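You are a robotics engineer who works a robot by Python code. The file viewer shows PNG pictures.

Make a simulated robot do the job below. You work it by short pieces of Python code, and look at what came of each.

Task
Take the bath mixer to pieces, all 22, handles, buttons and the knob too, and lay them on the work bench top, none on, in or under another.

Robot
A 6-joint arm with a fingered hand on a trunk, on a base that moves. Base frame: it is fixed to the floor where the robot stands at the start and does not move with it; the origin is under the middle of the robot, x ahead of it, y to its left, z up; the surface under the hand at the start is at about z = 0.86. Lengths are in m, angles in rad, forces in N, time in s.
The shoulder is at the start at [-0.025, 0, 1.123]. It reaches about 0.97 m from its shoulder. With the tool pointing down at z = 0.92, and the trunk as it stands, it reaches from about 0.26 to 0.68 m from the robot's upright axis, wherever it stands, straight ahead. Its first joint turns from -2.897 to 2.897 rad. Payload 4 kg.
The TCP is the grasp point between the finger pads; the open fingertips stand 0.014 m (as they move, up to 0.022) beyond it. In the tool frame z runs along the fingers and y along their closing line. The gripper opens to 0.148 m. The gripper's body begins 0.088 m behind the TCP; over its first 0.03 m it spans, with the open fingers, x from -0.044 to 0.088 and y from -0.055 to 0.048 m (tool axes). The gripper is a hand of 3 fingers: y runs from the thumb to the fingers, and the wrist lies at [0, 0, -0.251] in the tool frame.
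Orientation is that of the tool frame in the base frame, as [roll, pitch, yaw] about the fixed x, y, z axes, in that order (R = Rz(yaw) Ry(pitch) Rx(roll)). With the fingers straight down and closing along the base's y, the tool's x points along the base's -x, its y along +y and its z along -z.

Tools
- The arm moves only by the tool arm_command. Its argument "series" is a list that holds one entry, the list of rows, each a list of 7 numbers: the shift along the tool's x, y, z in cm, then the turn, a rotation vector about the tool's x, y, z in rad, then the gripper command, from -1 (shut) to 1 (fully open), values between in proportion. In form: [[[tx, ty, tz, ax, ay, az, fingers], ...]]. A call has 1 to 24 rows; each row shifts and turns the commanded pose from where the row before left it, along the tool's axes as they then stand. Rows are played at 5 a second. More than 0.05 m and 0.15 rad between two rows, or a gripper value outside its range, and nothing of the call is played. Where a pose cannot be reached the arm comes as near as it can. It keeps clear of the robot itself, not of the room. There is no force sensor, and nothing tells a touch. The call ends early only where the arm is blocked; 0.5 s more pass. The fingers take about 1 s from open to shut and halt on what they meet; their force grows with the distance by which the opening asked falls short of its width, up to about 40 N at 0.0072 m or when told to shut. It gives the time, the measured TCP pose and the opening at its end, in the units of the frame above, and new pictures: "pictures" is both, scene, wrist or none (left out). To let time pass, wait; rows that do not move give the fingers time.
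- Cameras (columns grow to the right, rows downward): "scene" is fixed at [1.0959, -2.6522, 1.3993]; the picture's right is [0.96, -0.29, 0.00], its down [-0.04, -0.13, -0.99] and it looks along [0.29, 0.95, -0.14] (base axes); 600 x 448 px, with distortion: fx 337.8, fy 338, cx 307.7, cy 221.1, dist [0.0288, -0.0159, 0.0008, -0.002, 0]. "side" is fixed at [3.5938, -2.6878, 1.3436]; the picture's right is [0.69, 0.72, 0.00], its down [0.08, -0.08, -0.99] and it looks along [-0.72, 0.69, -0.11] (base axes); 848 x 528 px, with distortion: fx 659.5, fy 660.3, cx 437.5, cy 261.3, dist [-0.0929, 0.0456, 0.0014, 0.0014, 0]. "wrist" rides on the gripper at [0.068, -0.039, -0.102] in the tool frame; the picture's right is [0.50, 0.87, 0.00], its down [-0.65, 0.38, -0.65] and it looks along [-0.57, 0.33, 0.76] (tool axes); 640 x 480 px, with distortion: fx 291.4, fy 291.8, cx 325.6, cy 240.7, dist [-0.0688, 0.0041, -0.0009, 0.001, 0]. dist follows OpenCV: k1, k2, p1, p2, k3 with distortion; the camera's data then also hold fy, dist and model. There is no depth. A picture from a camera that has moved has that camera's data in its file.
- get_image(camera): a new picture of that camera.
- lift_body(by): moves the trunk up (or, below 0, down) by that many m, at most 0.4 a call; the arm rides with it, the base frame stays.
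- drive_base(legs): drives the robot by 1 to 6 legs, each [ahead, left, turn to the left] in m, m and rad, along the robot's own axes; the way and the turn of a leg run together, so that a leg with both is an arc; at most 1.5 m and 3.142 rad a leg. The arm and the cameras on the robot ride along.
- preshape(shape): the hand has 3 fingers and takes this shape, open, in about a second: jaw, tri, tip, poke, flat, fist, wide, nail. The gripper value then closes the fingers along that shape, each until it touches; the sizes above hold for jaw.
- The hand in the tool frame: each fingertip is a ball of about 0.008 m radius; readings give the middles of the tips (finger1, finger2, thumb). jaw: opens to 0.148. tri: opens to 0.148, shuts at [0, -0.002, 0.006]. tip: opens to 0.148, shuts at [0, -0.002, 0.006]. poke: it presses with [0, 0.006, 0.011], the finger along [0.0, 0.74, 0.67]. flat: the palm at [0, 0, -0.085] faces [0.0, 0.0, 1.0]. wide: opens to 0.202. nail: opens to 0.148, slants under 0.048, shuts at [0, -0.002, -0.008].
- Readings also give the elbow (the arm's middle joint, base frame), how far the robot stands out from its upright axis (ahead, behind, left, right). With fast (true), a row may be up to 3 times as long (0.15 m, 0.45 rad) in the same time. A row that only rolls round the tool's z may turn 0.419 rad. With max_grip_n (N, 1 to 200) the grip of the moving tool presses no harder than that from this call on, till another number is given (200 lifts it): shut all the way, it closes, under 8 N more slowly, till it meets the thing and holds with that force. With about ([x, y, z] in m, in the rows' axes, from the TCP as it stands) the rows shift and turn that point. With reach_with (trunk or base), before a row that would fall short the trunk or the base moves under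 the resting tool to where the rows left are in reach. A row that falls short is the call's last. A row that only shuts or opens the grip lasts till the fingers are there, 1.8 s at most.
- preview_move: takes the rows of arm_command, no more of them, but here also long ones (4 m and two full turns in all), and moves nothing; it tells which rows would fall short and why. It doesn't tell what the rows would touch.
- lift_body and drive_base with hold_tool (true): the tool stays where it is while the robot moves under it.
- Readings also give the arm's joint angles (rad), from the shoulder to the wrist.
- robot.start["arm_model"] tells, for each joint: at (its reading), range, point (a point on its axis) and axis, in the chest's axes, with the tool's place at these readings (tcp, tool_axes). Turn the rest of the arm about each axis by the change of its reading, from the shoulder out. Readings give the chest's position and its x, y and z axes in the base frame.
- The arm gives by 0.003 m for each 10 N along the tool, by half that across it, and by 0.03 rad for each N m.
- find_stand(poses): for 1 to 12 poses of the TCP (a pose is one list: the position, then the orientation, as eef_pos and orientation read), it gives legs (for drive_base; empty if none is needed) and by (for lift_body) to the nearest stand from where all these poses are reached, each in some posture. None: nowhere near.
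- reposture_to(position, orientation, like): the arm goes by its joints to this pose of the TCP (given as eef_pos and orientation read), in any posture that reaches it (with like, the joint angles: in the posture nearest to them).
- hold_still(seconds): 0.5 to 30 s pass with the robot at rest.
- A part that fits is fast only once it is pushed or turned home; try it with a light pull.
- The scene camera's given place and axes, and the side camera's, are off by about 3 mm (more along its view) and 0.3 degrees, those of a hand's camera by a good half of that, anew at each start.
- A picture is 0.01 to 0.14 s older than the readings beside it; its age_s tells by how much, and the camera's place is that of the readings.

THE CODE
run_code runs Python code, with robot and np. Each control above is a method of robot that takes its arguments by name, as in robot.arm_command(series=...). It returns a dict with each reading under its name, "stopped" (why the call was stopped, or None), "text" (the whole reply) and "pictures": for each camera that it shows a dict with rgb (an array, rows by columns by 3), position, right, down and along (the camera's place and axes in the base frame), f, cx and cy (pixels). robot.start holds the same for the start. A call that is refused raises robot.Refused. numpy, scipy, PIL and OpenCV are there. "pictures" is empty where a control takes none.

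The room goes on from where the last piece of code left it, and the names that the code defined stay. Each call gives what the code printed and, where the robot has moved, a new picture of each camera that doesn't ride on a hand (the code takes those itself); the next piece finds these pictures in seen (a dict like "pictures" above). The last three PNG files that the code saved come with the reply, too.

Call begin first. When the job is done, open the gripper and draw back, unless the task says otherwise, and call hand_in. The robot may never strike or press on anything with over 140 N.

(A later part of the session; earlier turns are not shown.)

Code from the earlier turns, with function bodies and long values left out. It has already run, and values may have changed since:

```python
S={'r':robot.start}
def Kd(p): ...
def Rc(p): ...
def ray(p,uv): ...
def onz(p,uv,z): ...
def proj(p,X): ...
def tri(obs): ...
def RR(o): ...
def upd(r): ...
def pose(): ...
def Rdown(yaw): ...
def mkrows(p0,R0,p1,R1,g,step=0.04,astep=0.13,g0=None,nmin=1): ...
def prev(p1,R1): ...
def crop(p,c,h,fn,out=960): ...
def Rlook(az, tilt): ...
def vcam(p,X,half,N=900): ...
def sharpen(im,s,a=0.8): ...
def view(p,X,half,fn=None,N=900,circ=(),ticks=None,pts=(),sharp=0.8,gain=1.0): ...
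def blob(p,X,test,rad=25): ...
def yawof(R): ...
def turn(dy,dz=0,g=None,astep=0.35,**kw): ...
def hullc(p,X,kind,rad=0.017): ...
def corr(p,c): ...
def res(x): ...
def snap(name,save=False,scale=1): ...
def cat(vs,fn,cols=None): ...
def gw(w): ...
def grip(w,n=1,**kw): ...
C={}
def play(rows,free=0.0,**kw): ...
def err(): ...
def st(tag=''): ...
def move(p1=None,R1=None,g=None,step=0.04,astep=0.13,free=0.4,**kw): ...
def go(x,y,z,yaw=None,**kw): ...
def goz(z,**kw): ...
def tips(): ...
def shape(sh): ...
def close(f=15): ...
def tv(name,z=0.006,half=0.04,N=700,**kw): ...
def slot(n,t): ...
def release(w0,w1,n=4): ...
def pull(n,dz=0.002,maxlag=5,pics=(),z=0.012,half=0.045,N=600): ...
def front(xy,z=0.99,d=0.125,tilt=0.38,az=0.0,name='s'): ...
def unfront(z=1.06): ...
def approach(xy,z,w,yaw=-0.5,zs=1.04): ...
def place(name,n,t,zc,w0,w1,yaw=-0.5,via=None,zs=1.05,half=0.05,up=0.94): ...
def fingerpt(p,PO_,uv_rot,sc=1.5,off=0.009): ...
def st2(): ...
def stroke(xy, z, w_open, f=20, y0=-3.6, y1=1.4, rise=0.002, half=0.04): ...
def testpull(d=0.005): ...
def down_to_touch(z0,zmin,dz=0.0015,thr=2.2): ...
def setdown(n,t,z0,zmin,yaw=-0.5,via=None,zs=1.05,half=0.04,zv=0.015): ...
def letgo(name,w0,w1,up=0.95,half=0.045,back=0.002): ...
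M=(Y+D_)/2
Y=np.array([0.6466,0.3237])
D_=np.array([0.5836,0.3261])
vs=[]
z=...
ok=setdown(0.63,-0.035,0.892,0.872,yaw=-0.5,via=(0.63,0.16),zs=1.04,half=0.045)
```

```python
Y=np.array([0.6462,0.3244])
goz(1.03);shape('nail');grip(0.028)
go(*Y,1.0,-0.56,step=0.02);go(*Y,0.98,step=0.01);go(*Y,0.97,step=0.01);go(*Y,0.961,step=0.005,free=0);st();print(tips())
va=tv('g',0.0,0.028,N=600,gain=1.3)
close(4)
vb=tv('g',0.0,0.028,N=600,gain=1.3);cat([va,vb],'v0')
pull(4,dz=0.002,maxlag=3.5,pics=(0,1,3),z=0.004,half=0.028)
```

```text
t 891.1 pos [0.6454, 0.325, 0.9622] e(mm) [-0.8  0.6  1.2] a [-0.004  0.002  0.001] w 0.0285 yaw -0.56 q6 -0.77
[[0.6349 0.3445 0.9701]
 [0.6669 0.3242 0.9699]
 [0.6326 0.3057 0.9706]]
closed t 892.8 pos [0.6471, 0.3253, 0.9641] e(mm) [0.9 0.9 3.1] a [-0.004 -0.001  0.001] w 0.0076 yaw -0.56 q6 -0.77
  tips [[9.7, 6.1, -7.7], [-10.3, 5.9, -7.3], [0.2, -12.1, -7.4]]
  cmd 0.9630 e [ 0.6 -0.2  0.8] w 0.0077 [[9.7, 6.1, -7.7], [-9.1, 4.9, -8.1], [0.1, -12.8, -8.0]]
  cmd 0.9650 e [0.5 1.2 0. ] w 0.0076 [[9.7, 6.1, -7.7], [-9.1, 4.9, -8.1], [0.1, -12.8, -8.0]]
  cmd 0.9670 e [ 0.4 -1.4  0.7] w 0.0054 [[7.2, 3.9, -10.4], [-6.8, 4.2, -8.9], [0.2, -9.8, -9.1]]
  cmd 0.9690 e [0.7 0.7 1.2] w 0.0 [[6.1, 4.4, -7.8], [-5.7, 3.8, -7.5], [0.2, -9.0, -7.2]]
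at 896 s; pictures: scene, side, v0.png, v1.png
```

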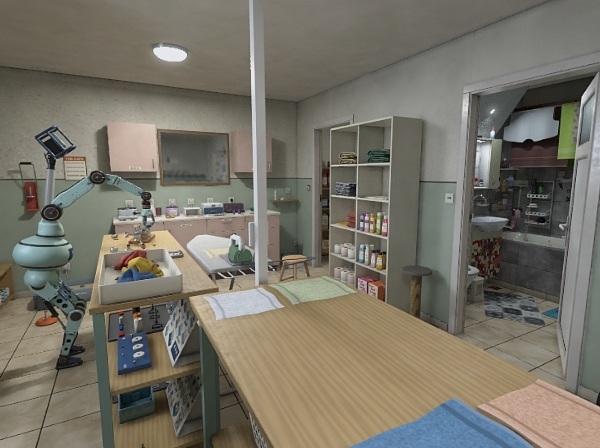

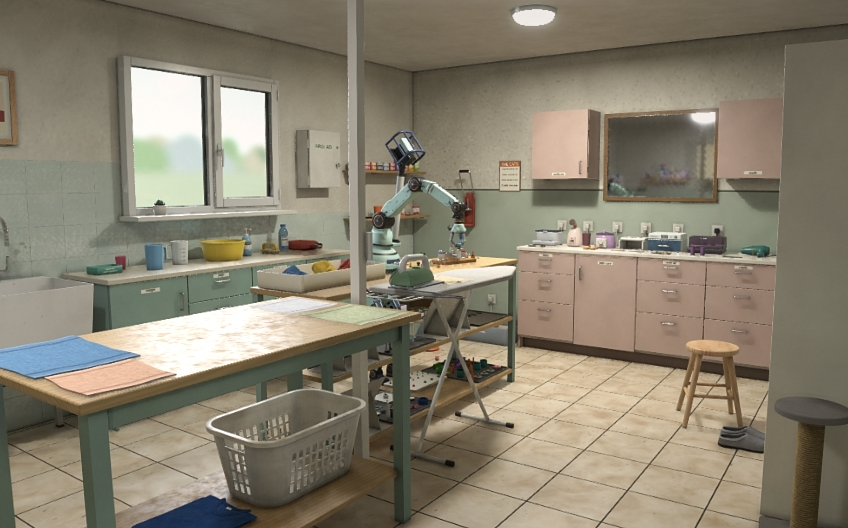

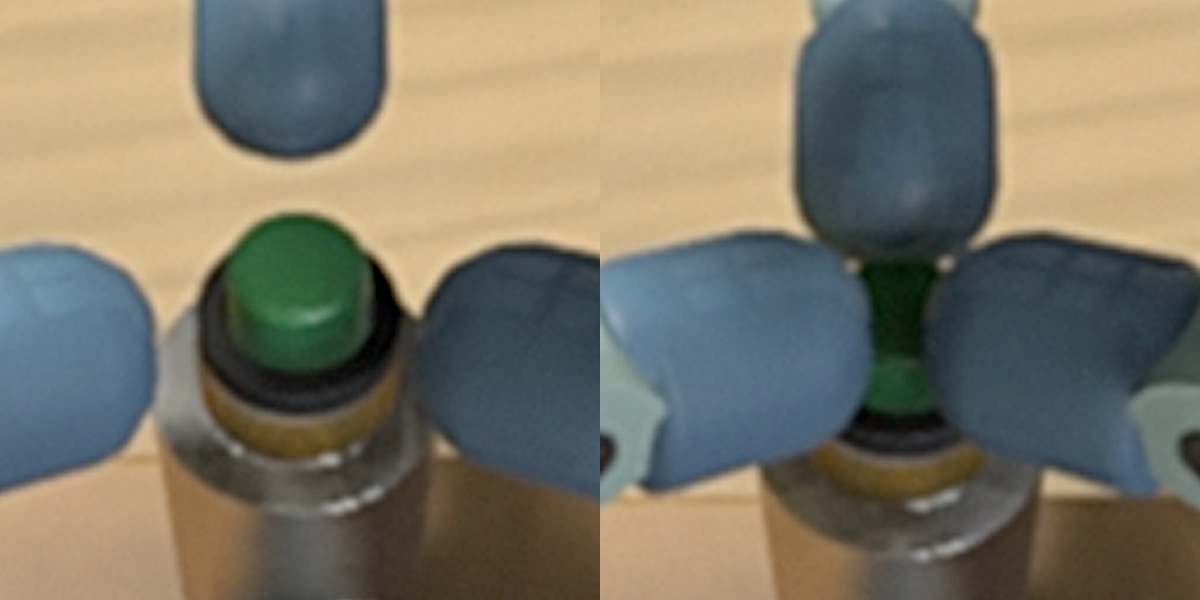

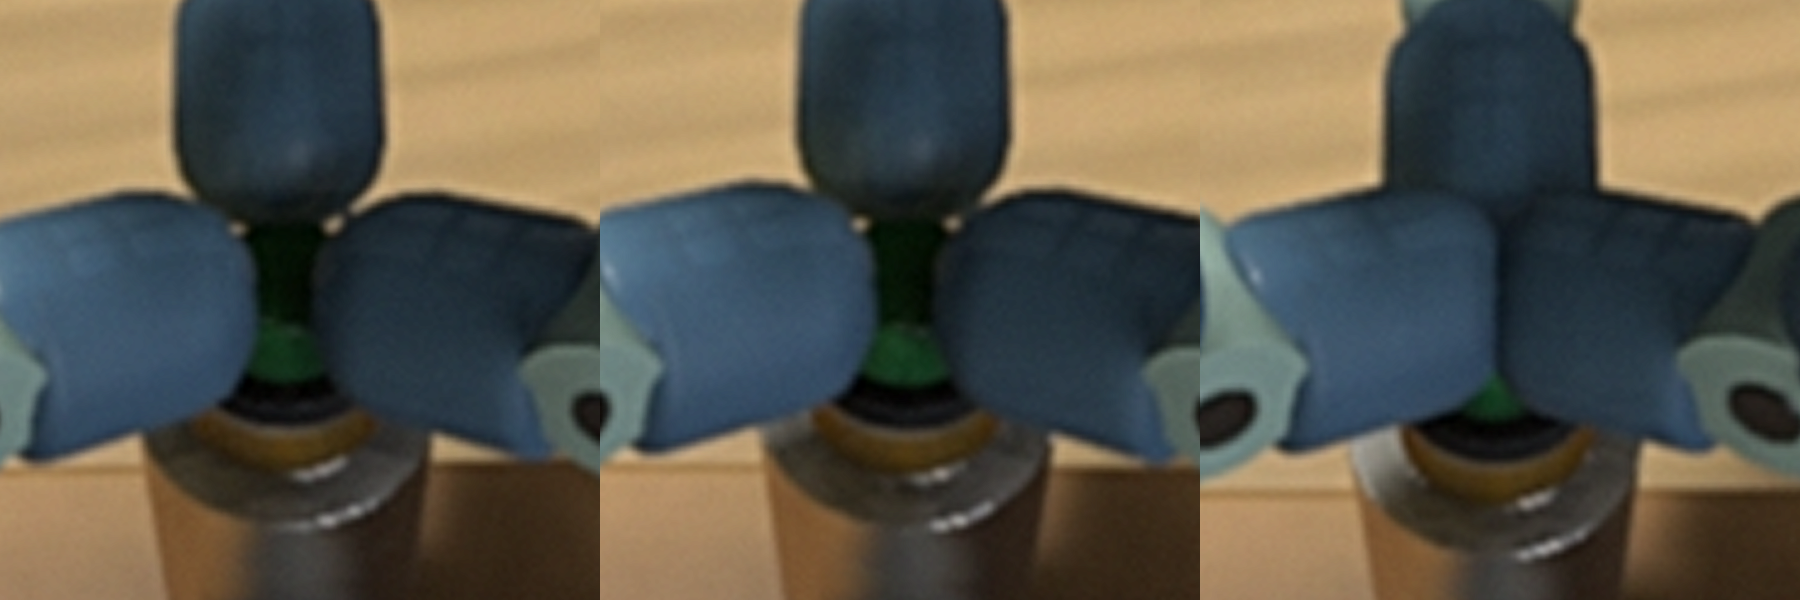

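```python
grip(0.028);goz(1.03,step=0.015);shape('tip');grip(0.036)
go(*Y,1.0,-0.56,step=0.02)
v0=view(snap('y2'),[*Y,0.955],0.025,N=600,gain=1.6)
go(*Y,0.98,step=0.01);go(*Y,0.972,step=0.01);go(*Y,0.9635,step=0.005,free=0);st();print(tips())
va=tv('g',0.008,0.028,N=600,gain=1.3)
close(4);print(tips())
vb=tv('g',0.008,0.028,N=600,gain=1.3);cat([v0,va,vb],'v0')
pull(4,dz=0.002,maxlag=3.5,pics=(0,1,3),z=0.01,half=0.028)
```

```text
t 905.5 pos [0.6465, 0.3246, 0.9645] e(mm) [0.3 0.2 1. ] a [ 0.005  0.    -0.001] w 0.0368 yaw -0.56 q6 -0.77
[[0.6349 0.3462 0.9592]
 [0.6717 0.3234 0.9589]
 [0.6323 0.3025 0.9589]]
closed t 906.8 pos [0.6468, 0.3245, 0.9646] e(mm) [0.6 0.1 1.1] a [ 0.005  0.    -0.001] w 0.02 yaw -0.56 q6 -0.77
  tips [[12.8, 7.8, 4.5], [-15.2, 7.2, 6.5], [-0.4, -16.8, 5.7]]
[[0.6402 0.338  0.9602]
 [0.6635 0.3225 0.9581]
 [0.6381 0.3101 0.9588]]
  cmd 0.9655 e [-0.6 -0.3  0.5] w 0.0184 [[13.6, 7.1, 6.4], [-13.9, 8.2, 5.4], [0.6, -17.5, 5.9]]
  cmd 0.9675 e [-1.6  0.3  0.3] w 0.0182 [[13.6, 7.1, 6.4], [-13.9, 8.2, 5.4], [0.6, -17.5, 5.9]]
  cmd 0.9695 e [ 0.2  0.3 -0.2] w 0.0182 [[13.6, 7.1, 6.4], [-13.9, 8.2, 5.4], [0.6, -17.5, 5.9]]
  cmd 0.9715 e [-0.2  0.2  0.4] w 0.0182 [[13.6, 7.1, 6.4], [-14.6, 8.0, 6.0], [0.6, -17.5, 5.9]]
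at 909 s; pictures: scene, side, v0.png, v1.png
```

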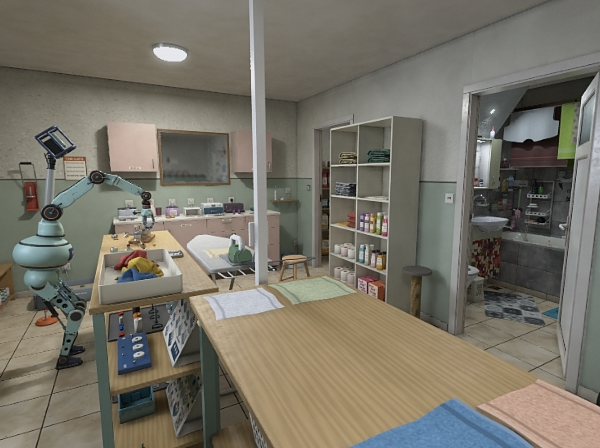

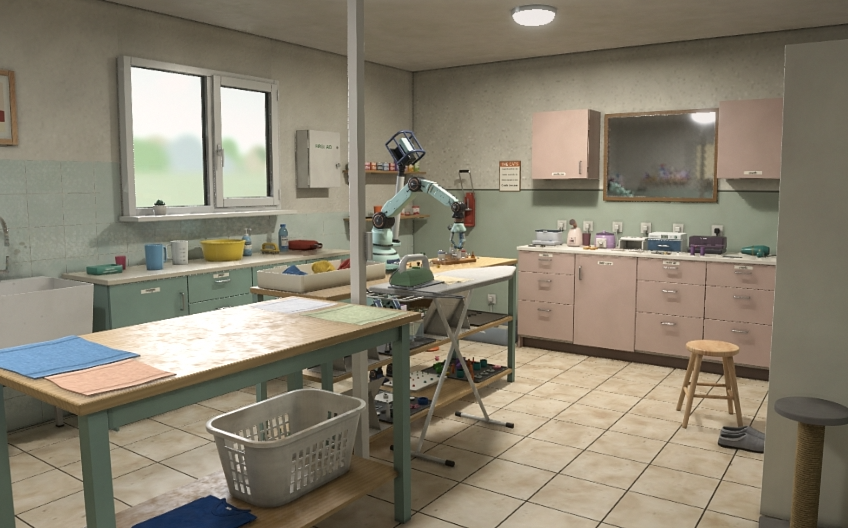

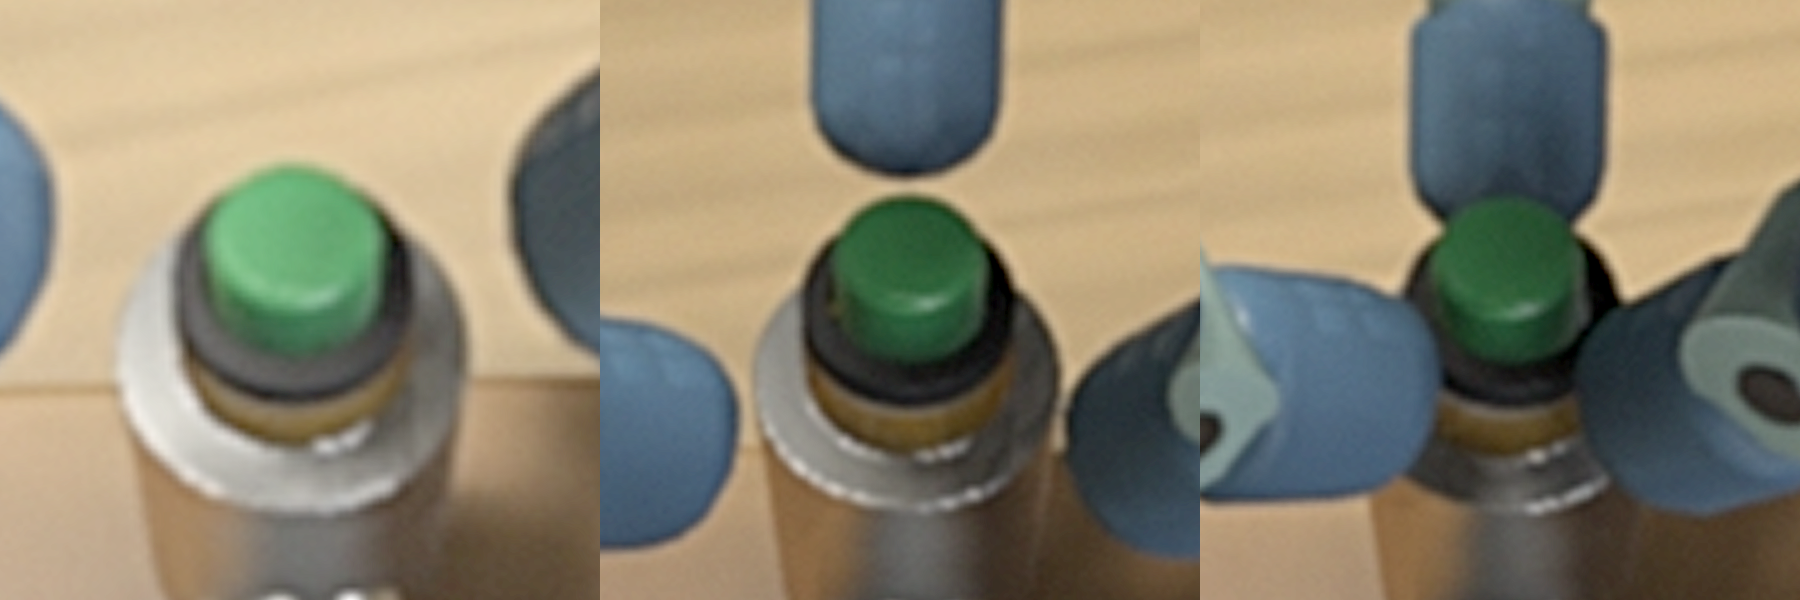

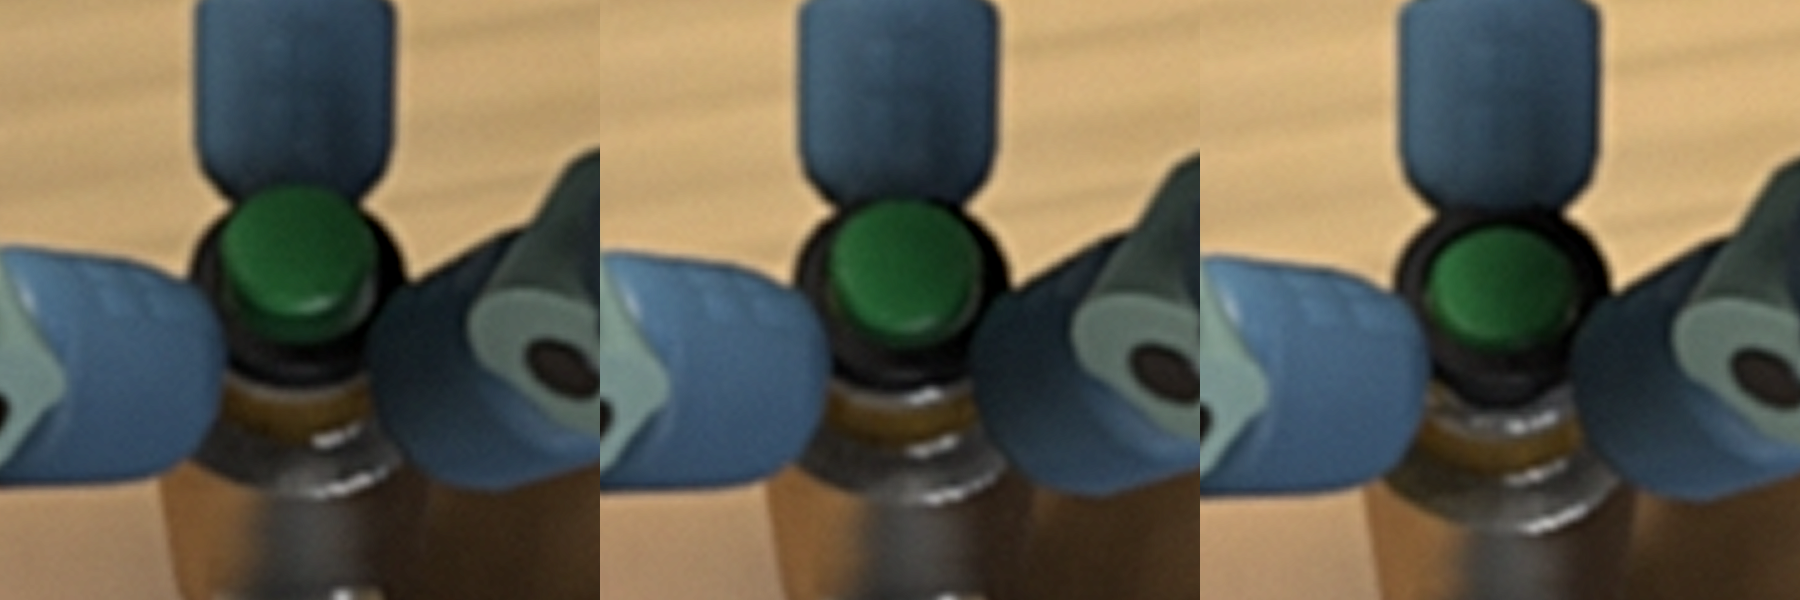

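```python
goz(0.985,step=0.003);st2();v1=tv('g',0.015,0.03,N=600,gain=1.3)
goz(1.02,step=0.008)
s_=S['slot']=slot(0.47,0.025)
go(0.6,0.2,1.02,step=0.02);go(*s_,0.99,-0.5,step=0.02);go(*s_,0.9,step=0.02)
S['va']=tv('g',0.01,0.035,N=600)
ok=down_to_touch(0.881,0.869)
S['vb']=tv('g',0.01,0.035,N=600)
if ok:
    letgo('outlet washer',0.019,0.038,back=0.003,half=0.04)
    goz(1.03);go(*Y,1.03,-0.56);go(*Y,1.0)
    v2=view(snap('y2'),[*Y,0.955],0.025,N=600,gain=1.3,ticks=(*Y,0.945,0.97,0.017));cat([v1,v2],'v1')
else: cat([v1,S['va'],S['vb']],'v0')
```

```text
yaw -0.56 z 0.9862 cmd 0.9850 e [-1.3 -1.4  1.2] ayaw -0.001 w 0.0186 [[13.6, 7.1, 6.4], [-14.6, 8.0, 6.0], [0.6, -17.5, 5.9]]
touch ['0.8794/-0.2', '0.8782/0.1', '0.8751/-1.5', '0.8752/0.1', '0.8748/1.2', '0.8746/2.5', '0.8746/4.0'] w 0.0187
released t 925.8 pos [0.4548, 0.1237, 0.8751] e(mm) [0.9 0.4 1.5] a [ 0.001 -0.001 -0.001] w 0.0371 yaw -0.50 q6 -1.34
at 931 s; pictures: scene, side, v0.png, v1.png
```

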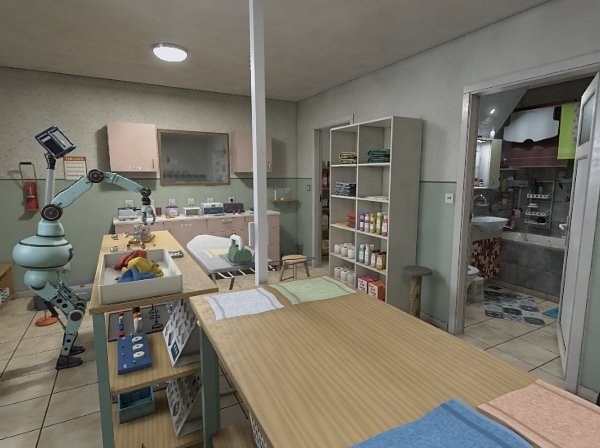

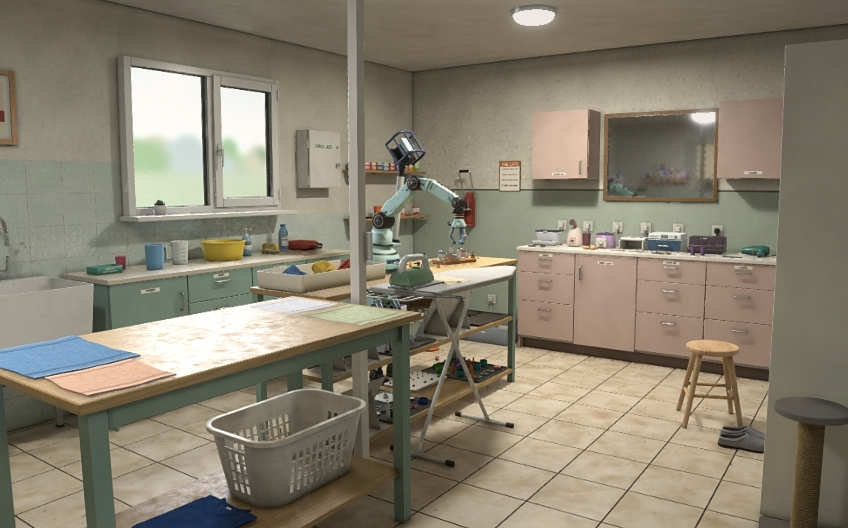

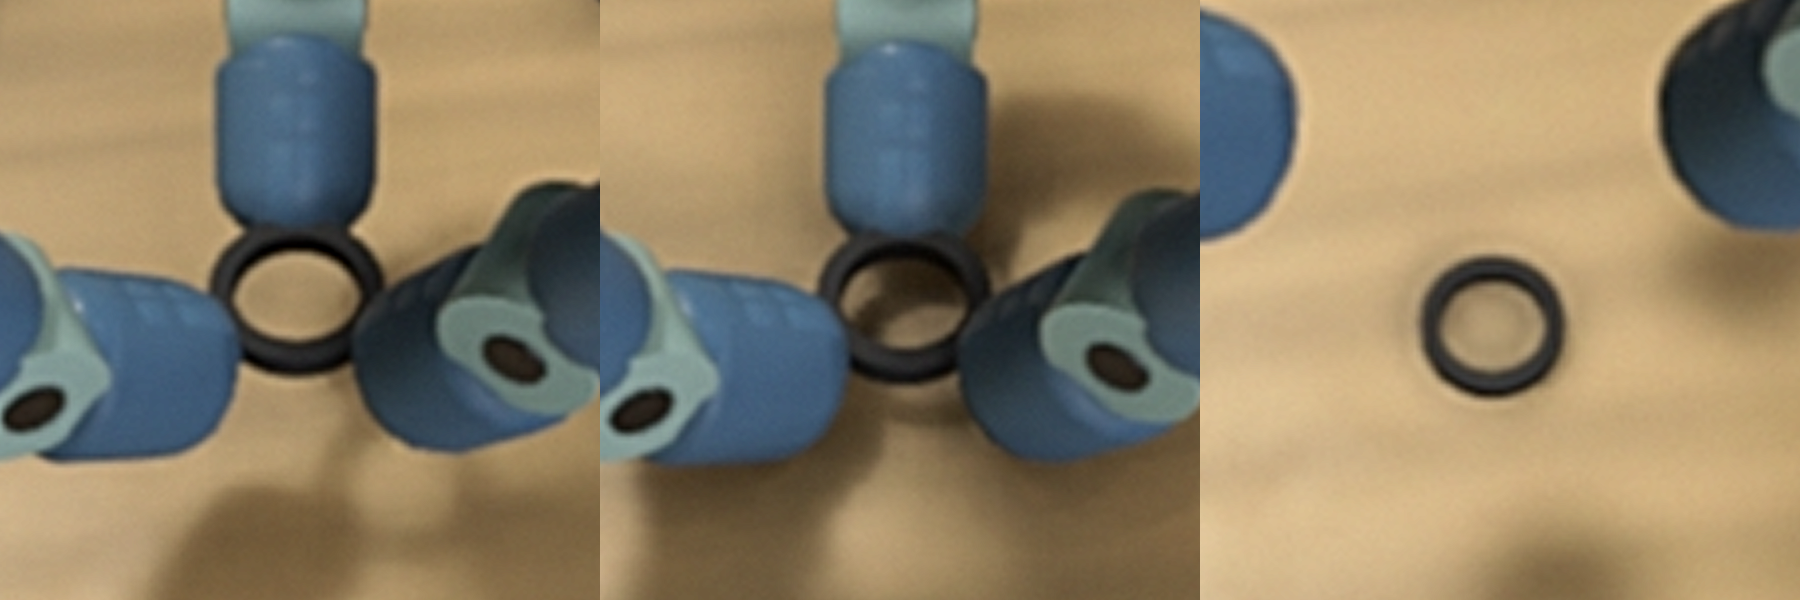

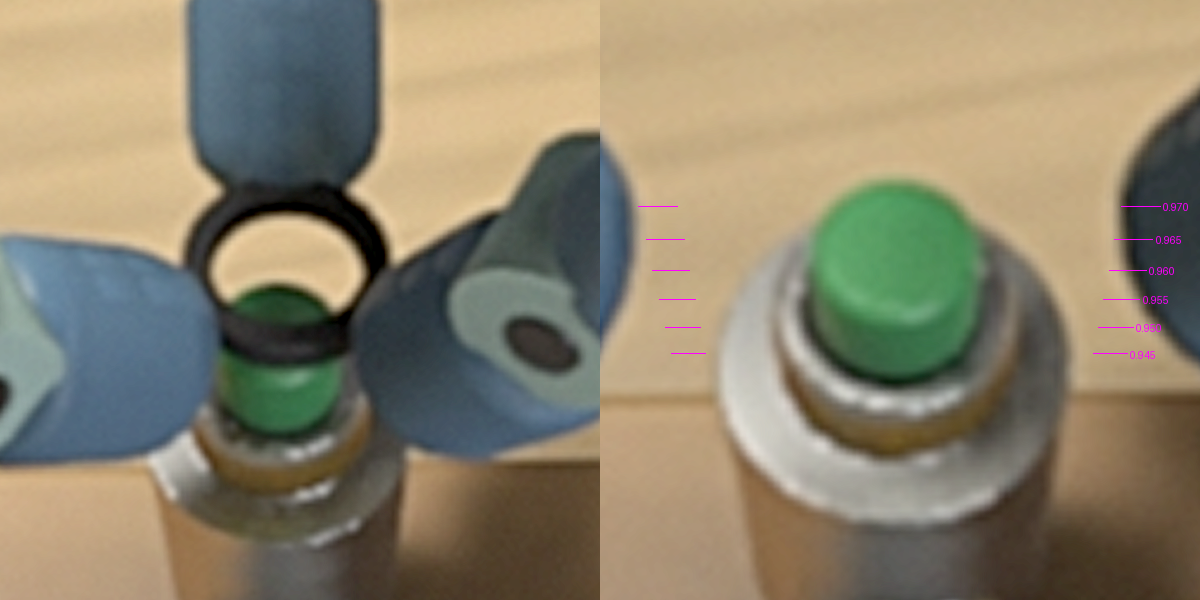

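```python
grip(0.03)
go(*Y,0.982,step=0.01);go(*Y,0.974,step=0.01);go(*Y,0.9668,step=0.005,free=0);st();print(tips())
va=tv('g',0.008,0.028,N=600,gain=1.3)
close(6);print(tips())
vb=tv('g',0.008,0.028,N=600,gain=1.3);cat([va,vb],'v0')
pull(5,dz=0.002,maxlag=4,pics=(0,2,4),z=0.012,half=0.028)
```

```text
t 934.7 pos [0.6476, 0.3257, 0.9667] e(mm) [ 1.4  1.3 -0.1] a [-0.001 -0.005  0.001] w 0.0302 yaw -0.56 q6 -0.77
[[0.6369 0.3456 0.9608]
 [0.6718 0.3255 0.9611]
 [0.6353 0.3065 0.9609]]
closed t 936.2 pos [0.6482, 0.3252, 0.9676] e(mm) [2.  0.8 0.8] a [-0.001 -0.007  0.001] w 0.0094 yaw -0.56 q6 -0.77
  tips [[11.3, 5.6, 5.4], [-11.0, 7.3, 4.9], [-0.1, -13.0, 6.1]]
[[0.6416 0.3359 0.9621]
 [0.6614 0.3256 0.9628]
 [0.6415 0.3141 0.9615]]
  cmd 0.9688 e [ 0.6 -1.2 -0.2] w 0.0095 [[11.9, 6.6, 5.3], [-11.0, 7.3, 4.9], [-0.4, -12.6, 6.0]]
  cmd 0.9708 e [ 0.2 -0.5  0.3] w 0.0106 [[10.7, 6.6, 6.8], [-11.4, 6.7, 5.5], [0.1, -12.6, 4.9]]
  cmd 0.9728 e [ 0.7 -0.8 -1. ] w 0.0105 [[10.7, 6.6, 6.8], [-11.4, 6.7, 5.5], [-0.1, -11.6, 6.2]]
  cmd 0.9748 e [0.1 0.4 0.1] w 0.0108 [[11.3, 6.1, 5.5], [-11.4, 6.7, 5.5], [-0.8, -13.3, 5.2]]
  cmd 0.9768 e [ 0.6 -0.3 -0.1] w 0.0108 [[11.3, 6.1, 5.5], [-11.4, 6.7, 5.5], [-0.8, -13.3, 5.2]]
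at 940 s; pictures: scene, side, v0.png, v1.png
```

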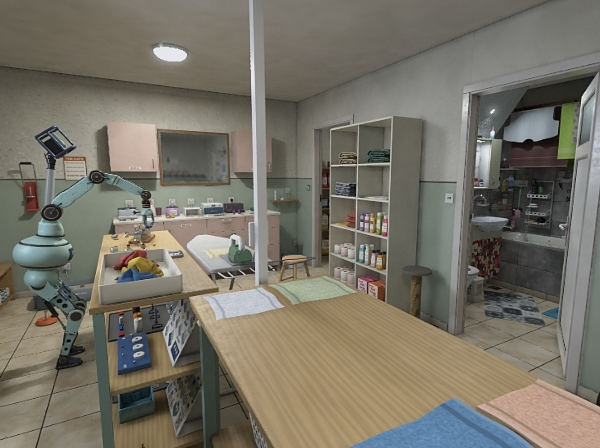

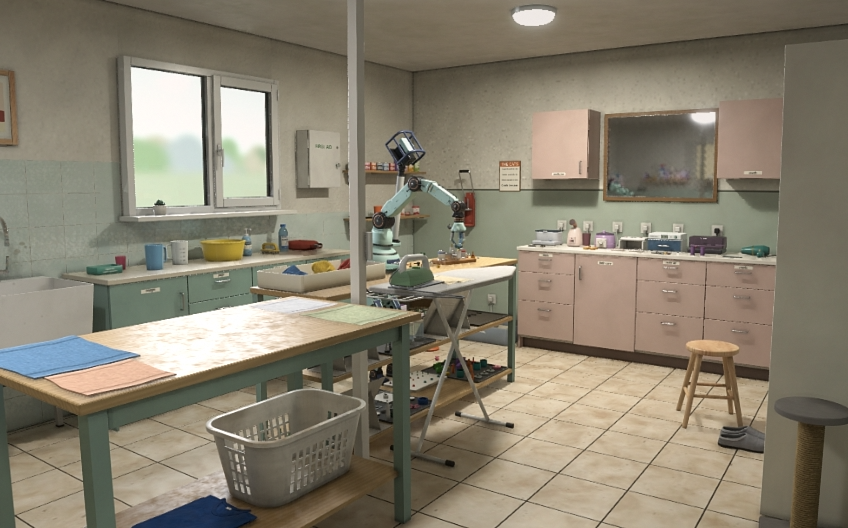

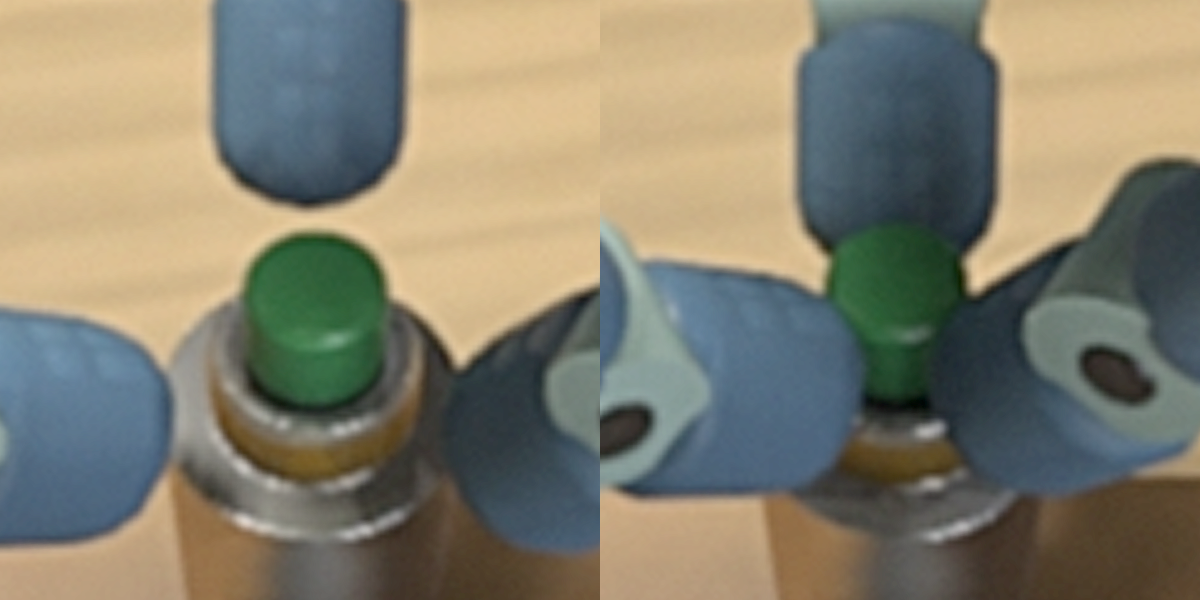

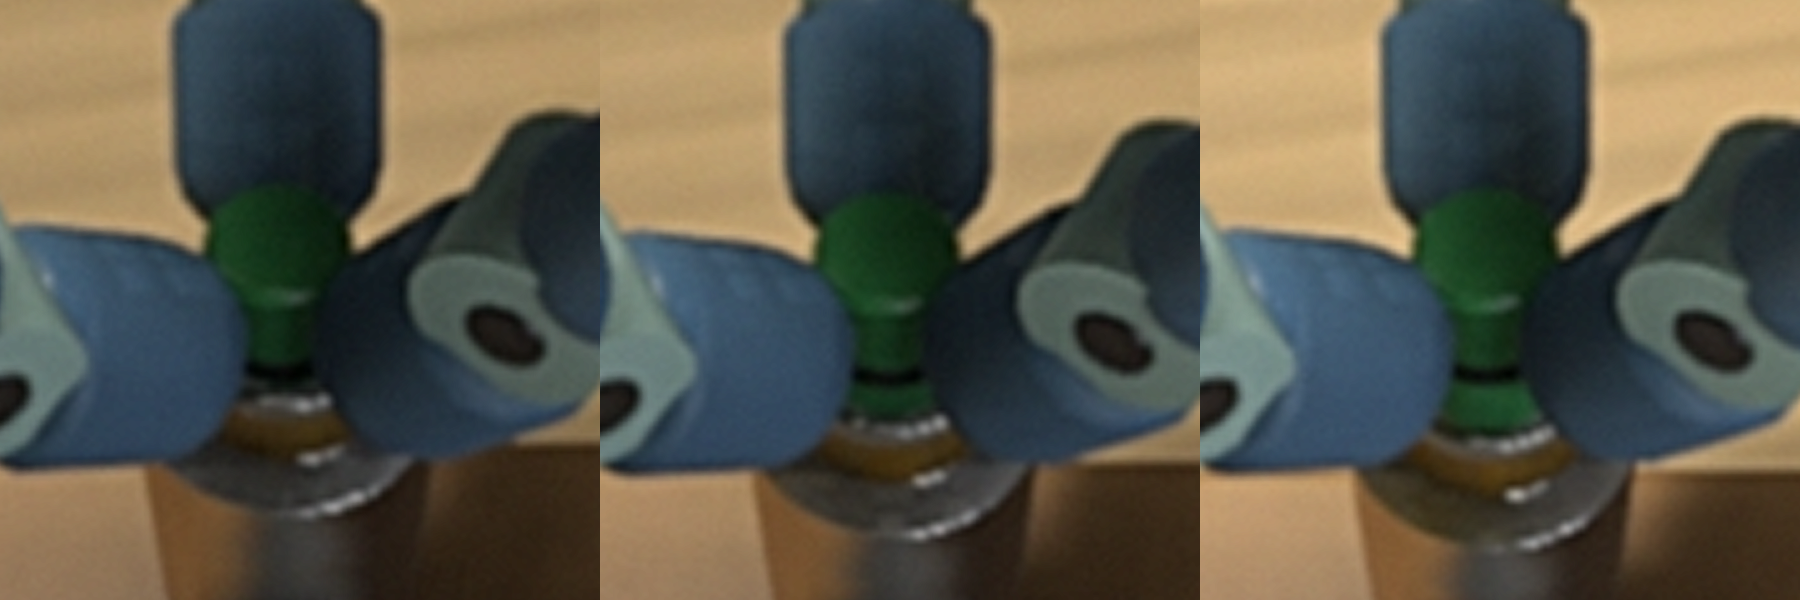

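```python
goz(0.99,step=0.003);st2();v1=tv('g',0.02,0.03,N=600,gain=1.3)
goz(1.015,step=0.005);v2=tv('g',0.025,0.03,N=600,gain=1.3);cat([v1,v2],'v1')
ok=setdown(0.55,0.015,0.895,0.872,yaw=-0.5,via=(0.58,0.18),zs=1.015,half=0.035)
```

```text
yaw -0.56 z 0.9891 cmd 0.9900 e [-0.1 -0.8 -0.9] ayaw 0.001 w 0.0111 [[11.3, 6.1, 5.5], [-11.4, 6.7, 5.5], [-0.8, -13.3, 5.2]]
touch ['0.8925/-0.8', '0.8913/-0.5', '0.8895/-0.8', '0.8883/-0.5', '0.8867/-0.6', '0.8841/-1.7', '0.8840/-0.3', '0.8835/0.7', '0.8829/1.6', '0.8828/3.0'] w 0.0109
at 952 s; pictures: scene, side, v1.png, v0.png
```

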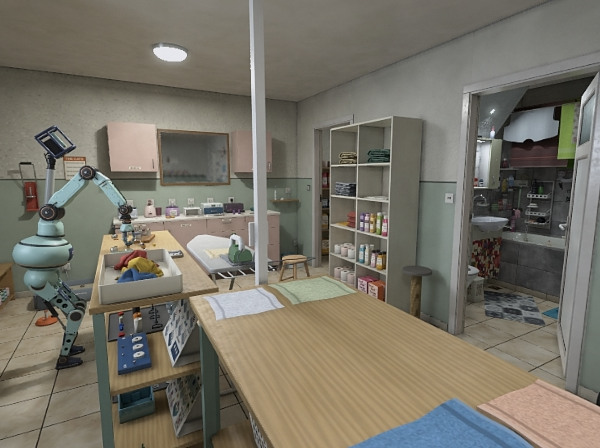

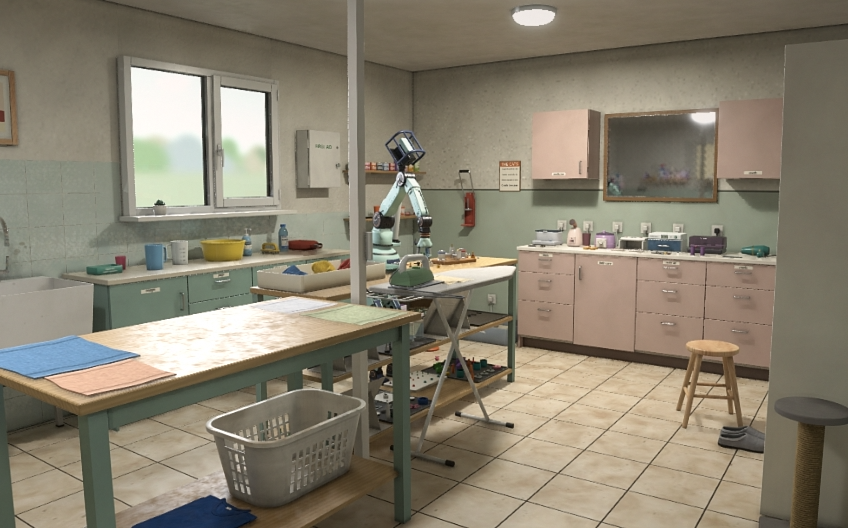

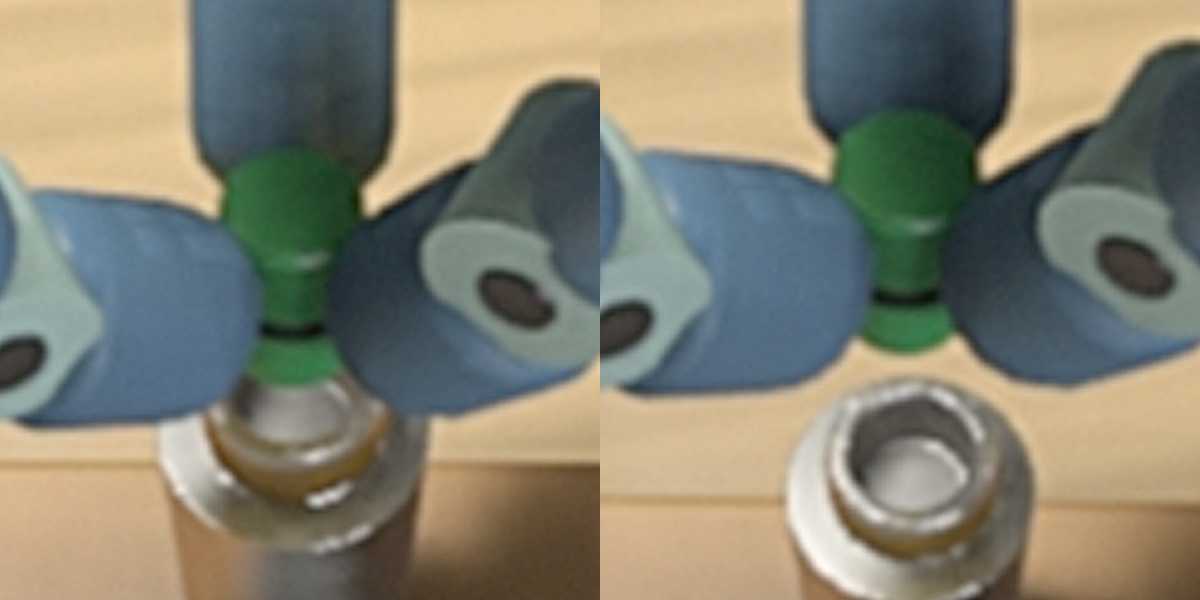

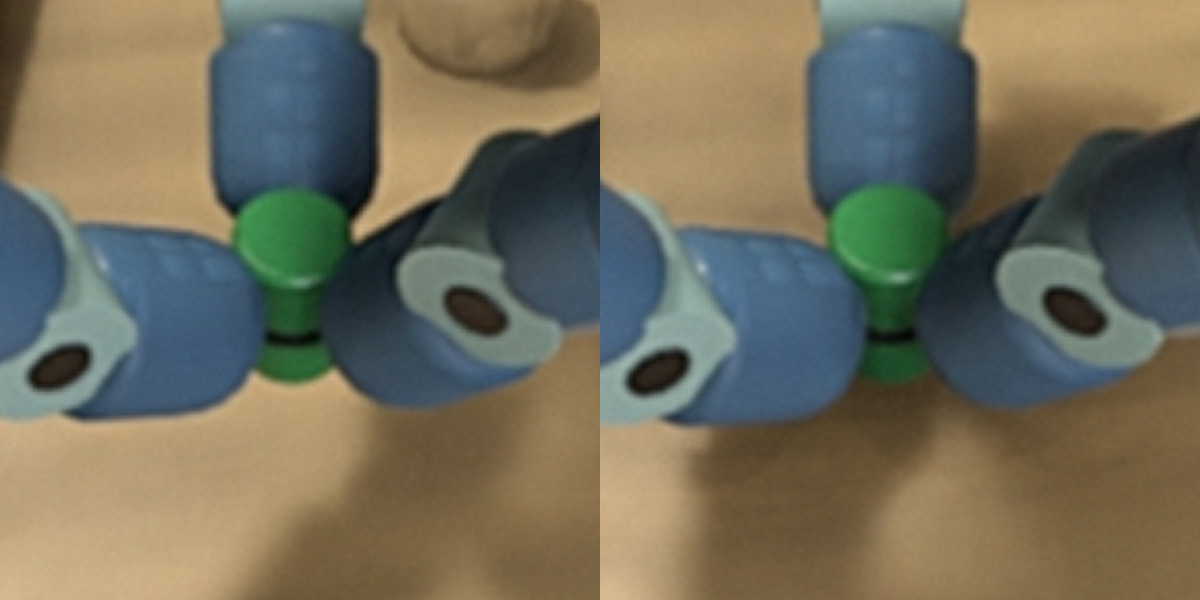

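```python
letgo('check valve',0.011,0.032,back=0.003,half=0.04)
goz(1.03);go(*D_,1.03);grip(0.047);turn(-3.5-S['yaw']);go(*D_,0.995,step=0.02);go(*D_,0.975,step=0.01);go(*D_,0.9605,step=0.01,free=0);st()
va=tv('g',0.0,0.045,N=600)
close(7);close(20)
vb=tv('g',0.0,0.045,N=600)
d=testpull(0.004);print(d)
cat([va,vb,tv('g',0.0,0.045,N=600)],'v1')
```

```text
released t 954.9 pos [0.5341, 0.1323, 0.8814] e(mm) [-0.4  1.8 -1.4] a [-0.001  0.001 -0.001] w 0.0312 yaw -0.50 q6 -1.24
 t 964.9 pos [0.5842, 0.3275, 0.9594] e(mm) [ 0.6  1.4 -1.1] a [ 0.001 -0.002 -0.001] w 0.0467 yaw -3.50 q6 2.21
closed t 966.3 pos [0.5839, 0.3274, 0.9592] e(mm) [ 0.3  1.3 -1.3] a [ 0.001 -0.002 -0.001] w 0.029 yaw -3.50 q6 2.21
  tips [[20.1, 11.8, 5.9], [-20.0, 11.1, 6.0], [0.0, -21.3, 5.3]]
closed t 966.9 pos [0.5838, 0.3274, 0.9589] e(mm) [ 0.2  1.3 -1.6] a [ 0.001 -0.002 -0.001] w 0.0287 yaw -3.50 q6 2.21
  tips [[18.3, 10.9, 4.7], [-17.8, 10.1, 4.4], [0.0, -21.3, 5.3]]
yaw -3.50 z 0.9594 cmd 0.9629 e [ 0.4  1.2 -3.5] ayaw 0.001 w 0.0287 [[18.3, 10.9, 4.7], [-17.4, 10.1, 5.9], [0.0, -21.3, 5.3]]
0.000500000000000056
at 968 s; pictures: scene, side, v0.png, v1.png
```

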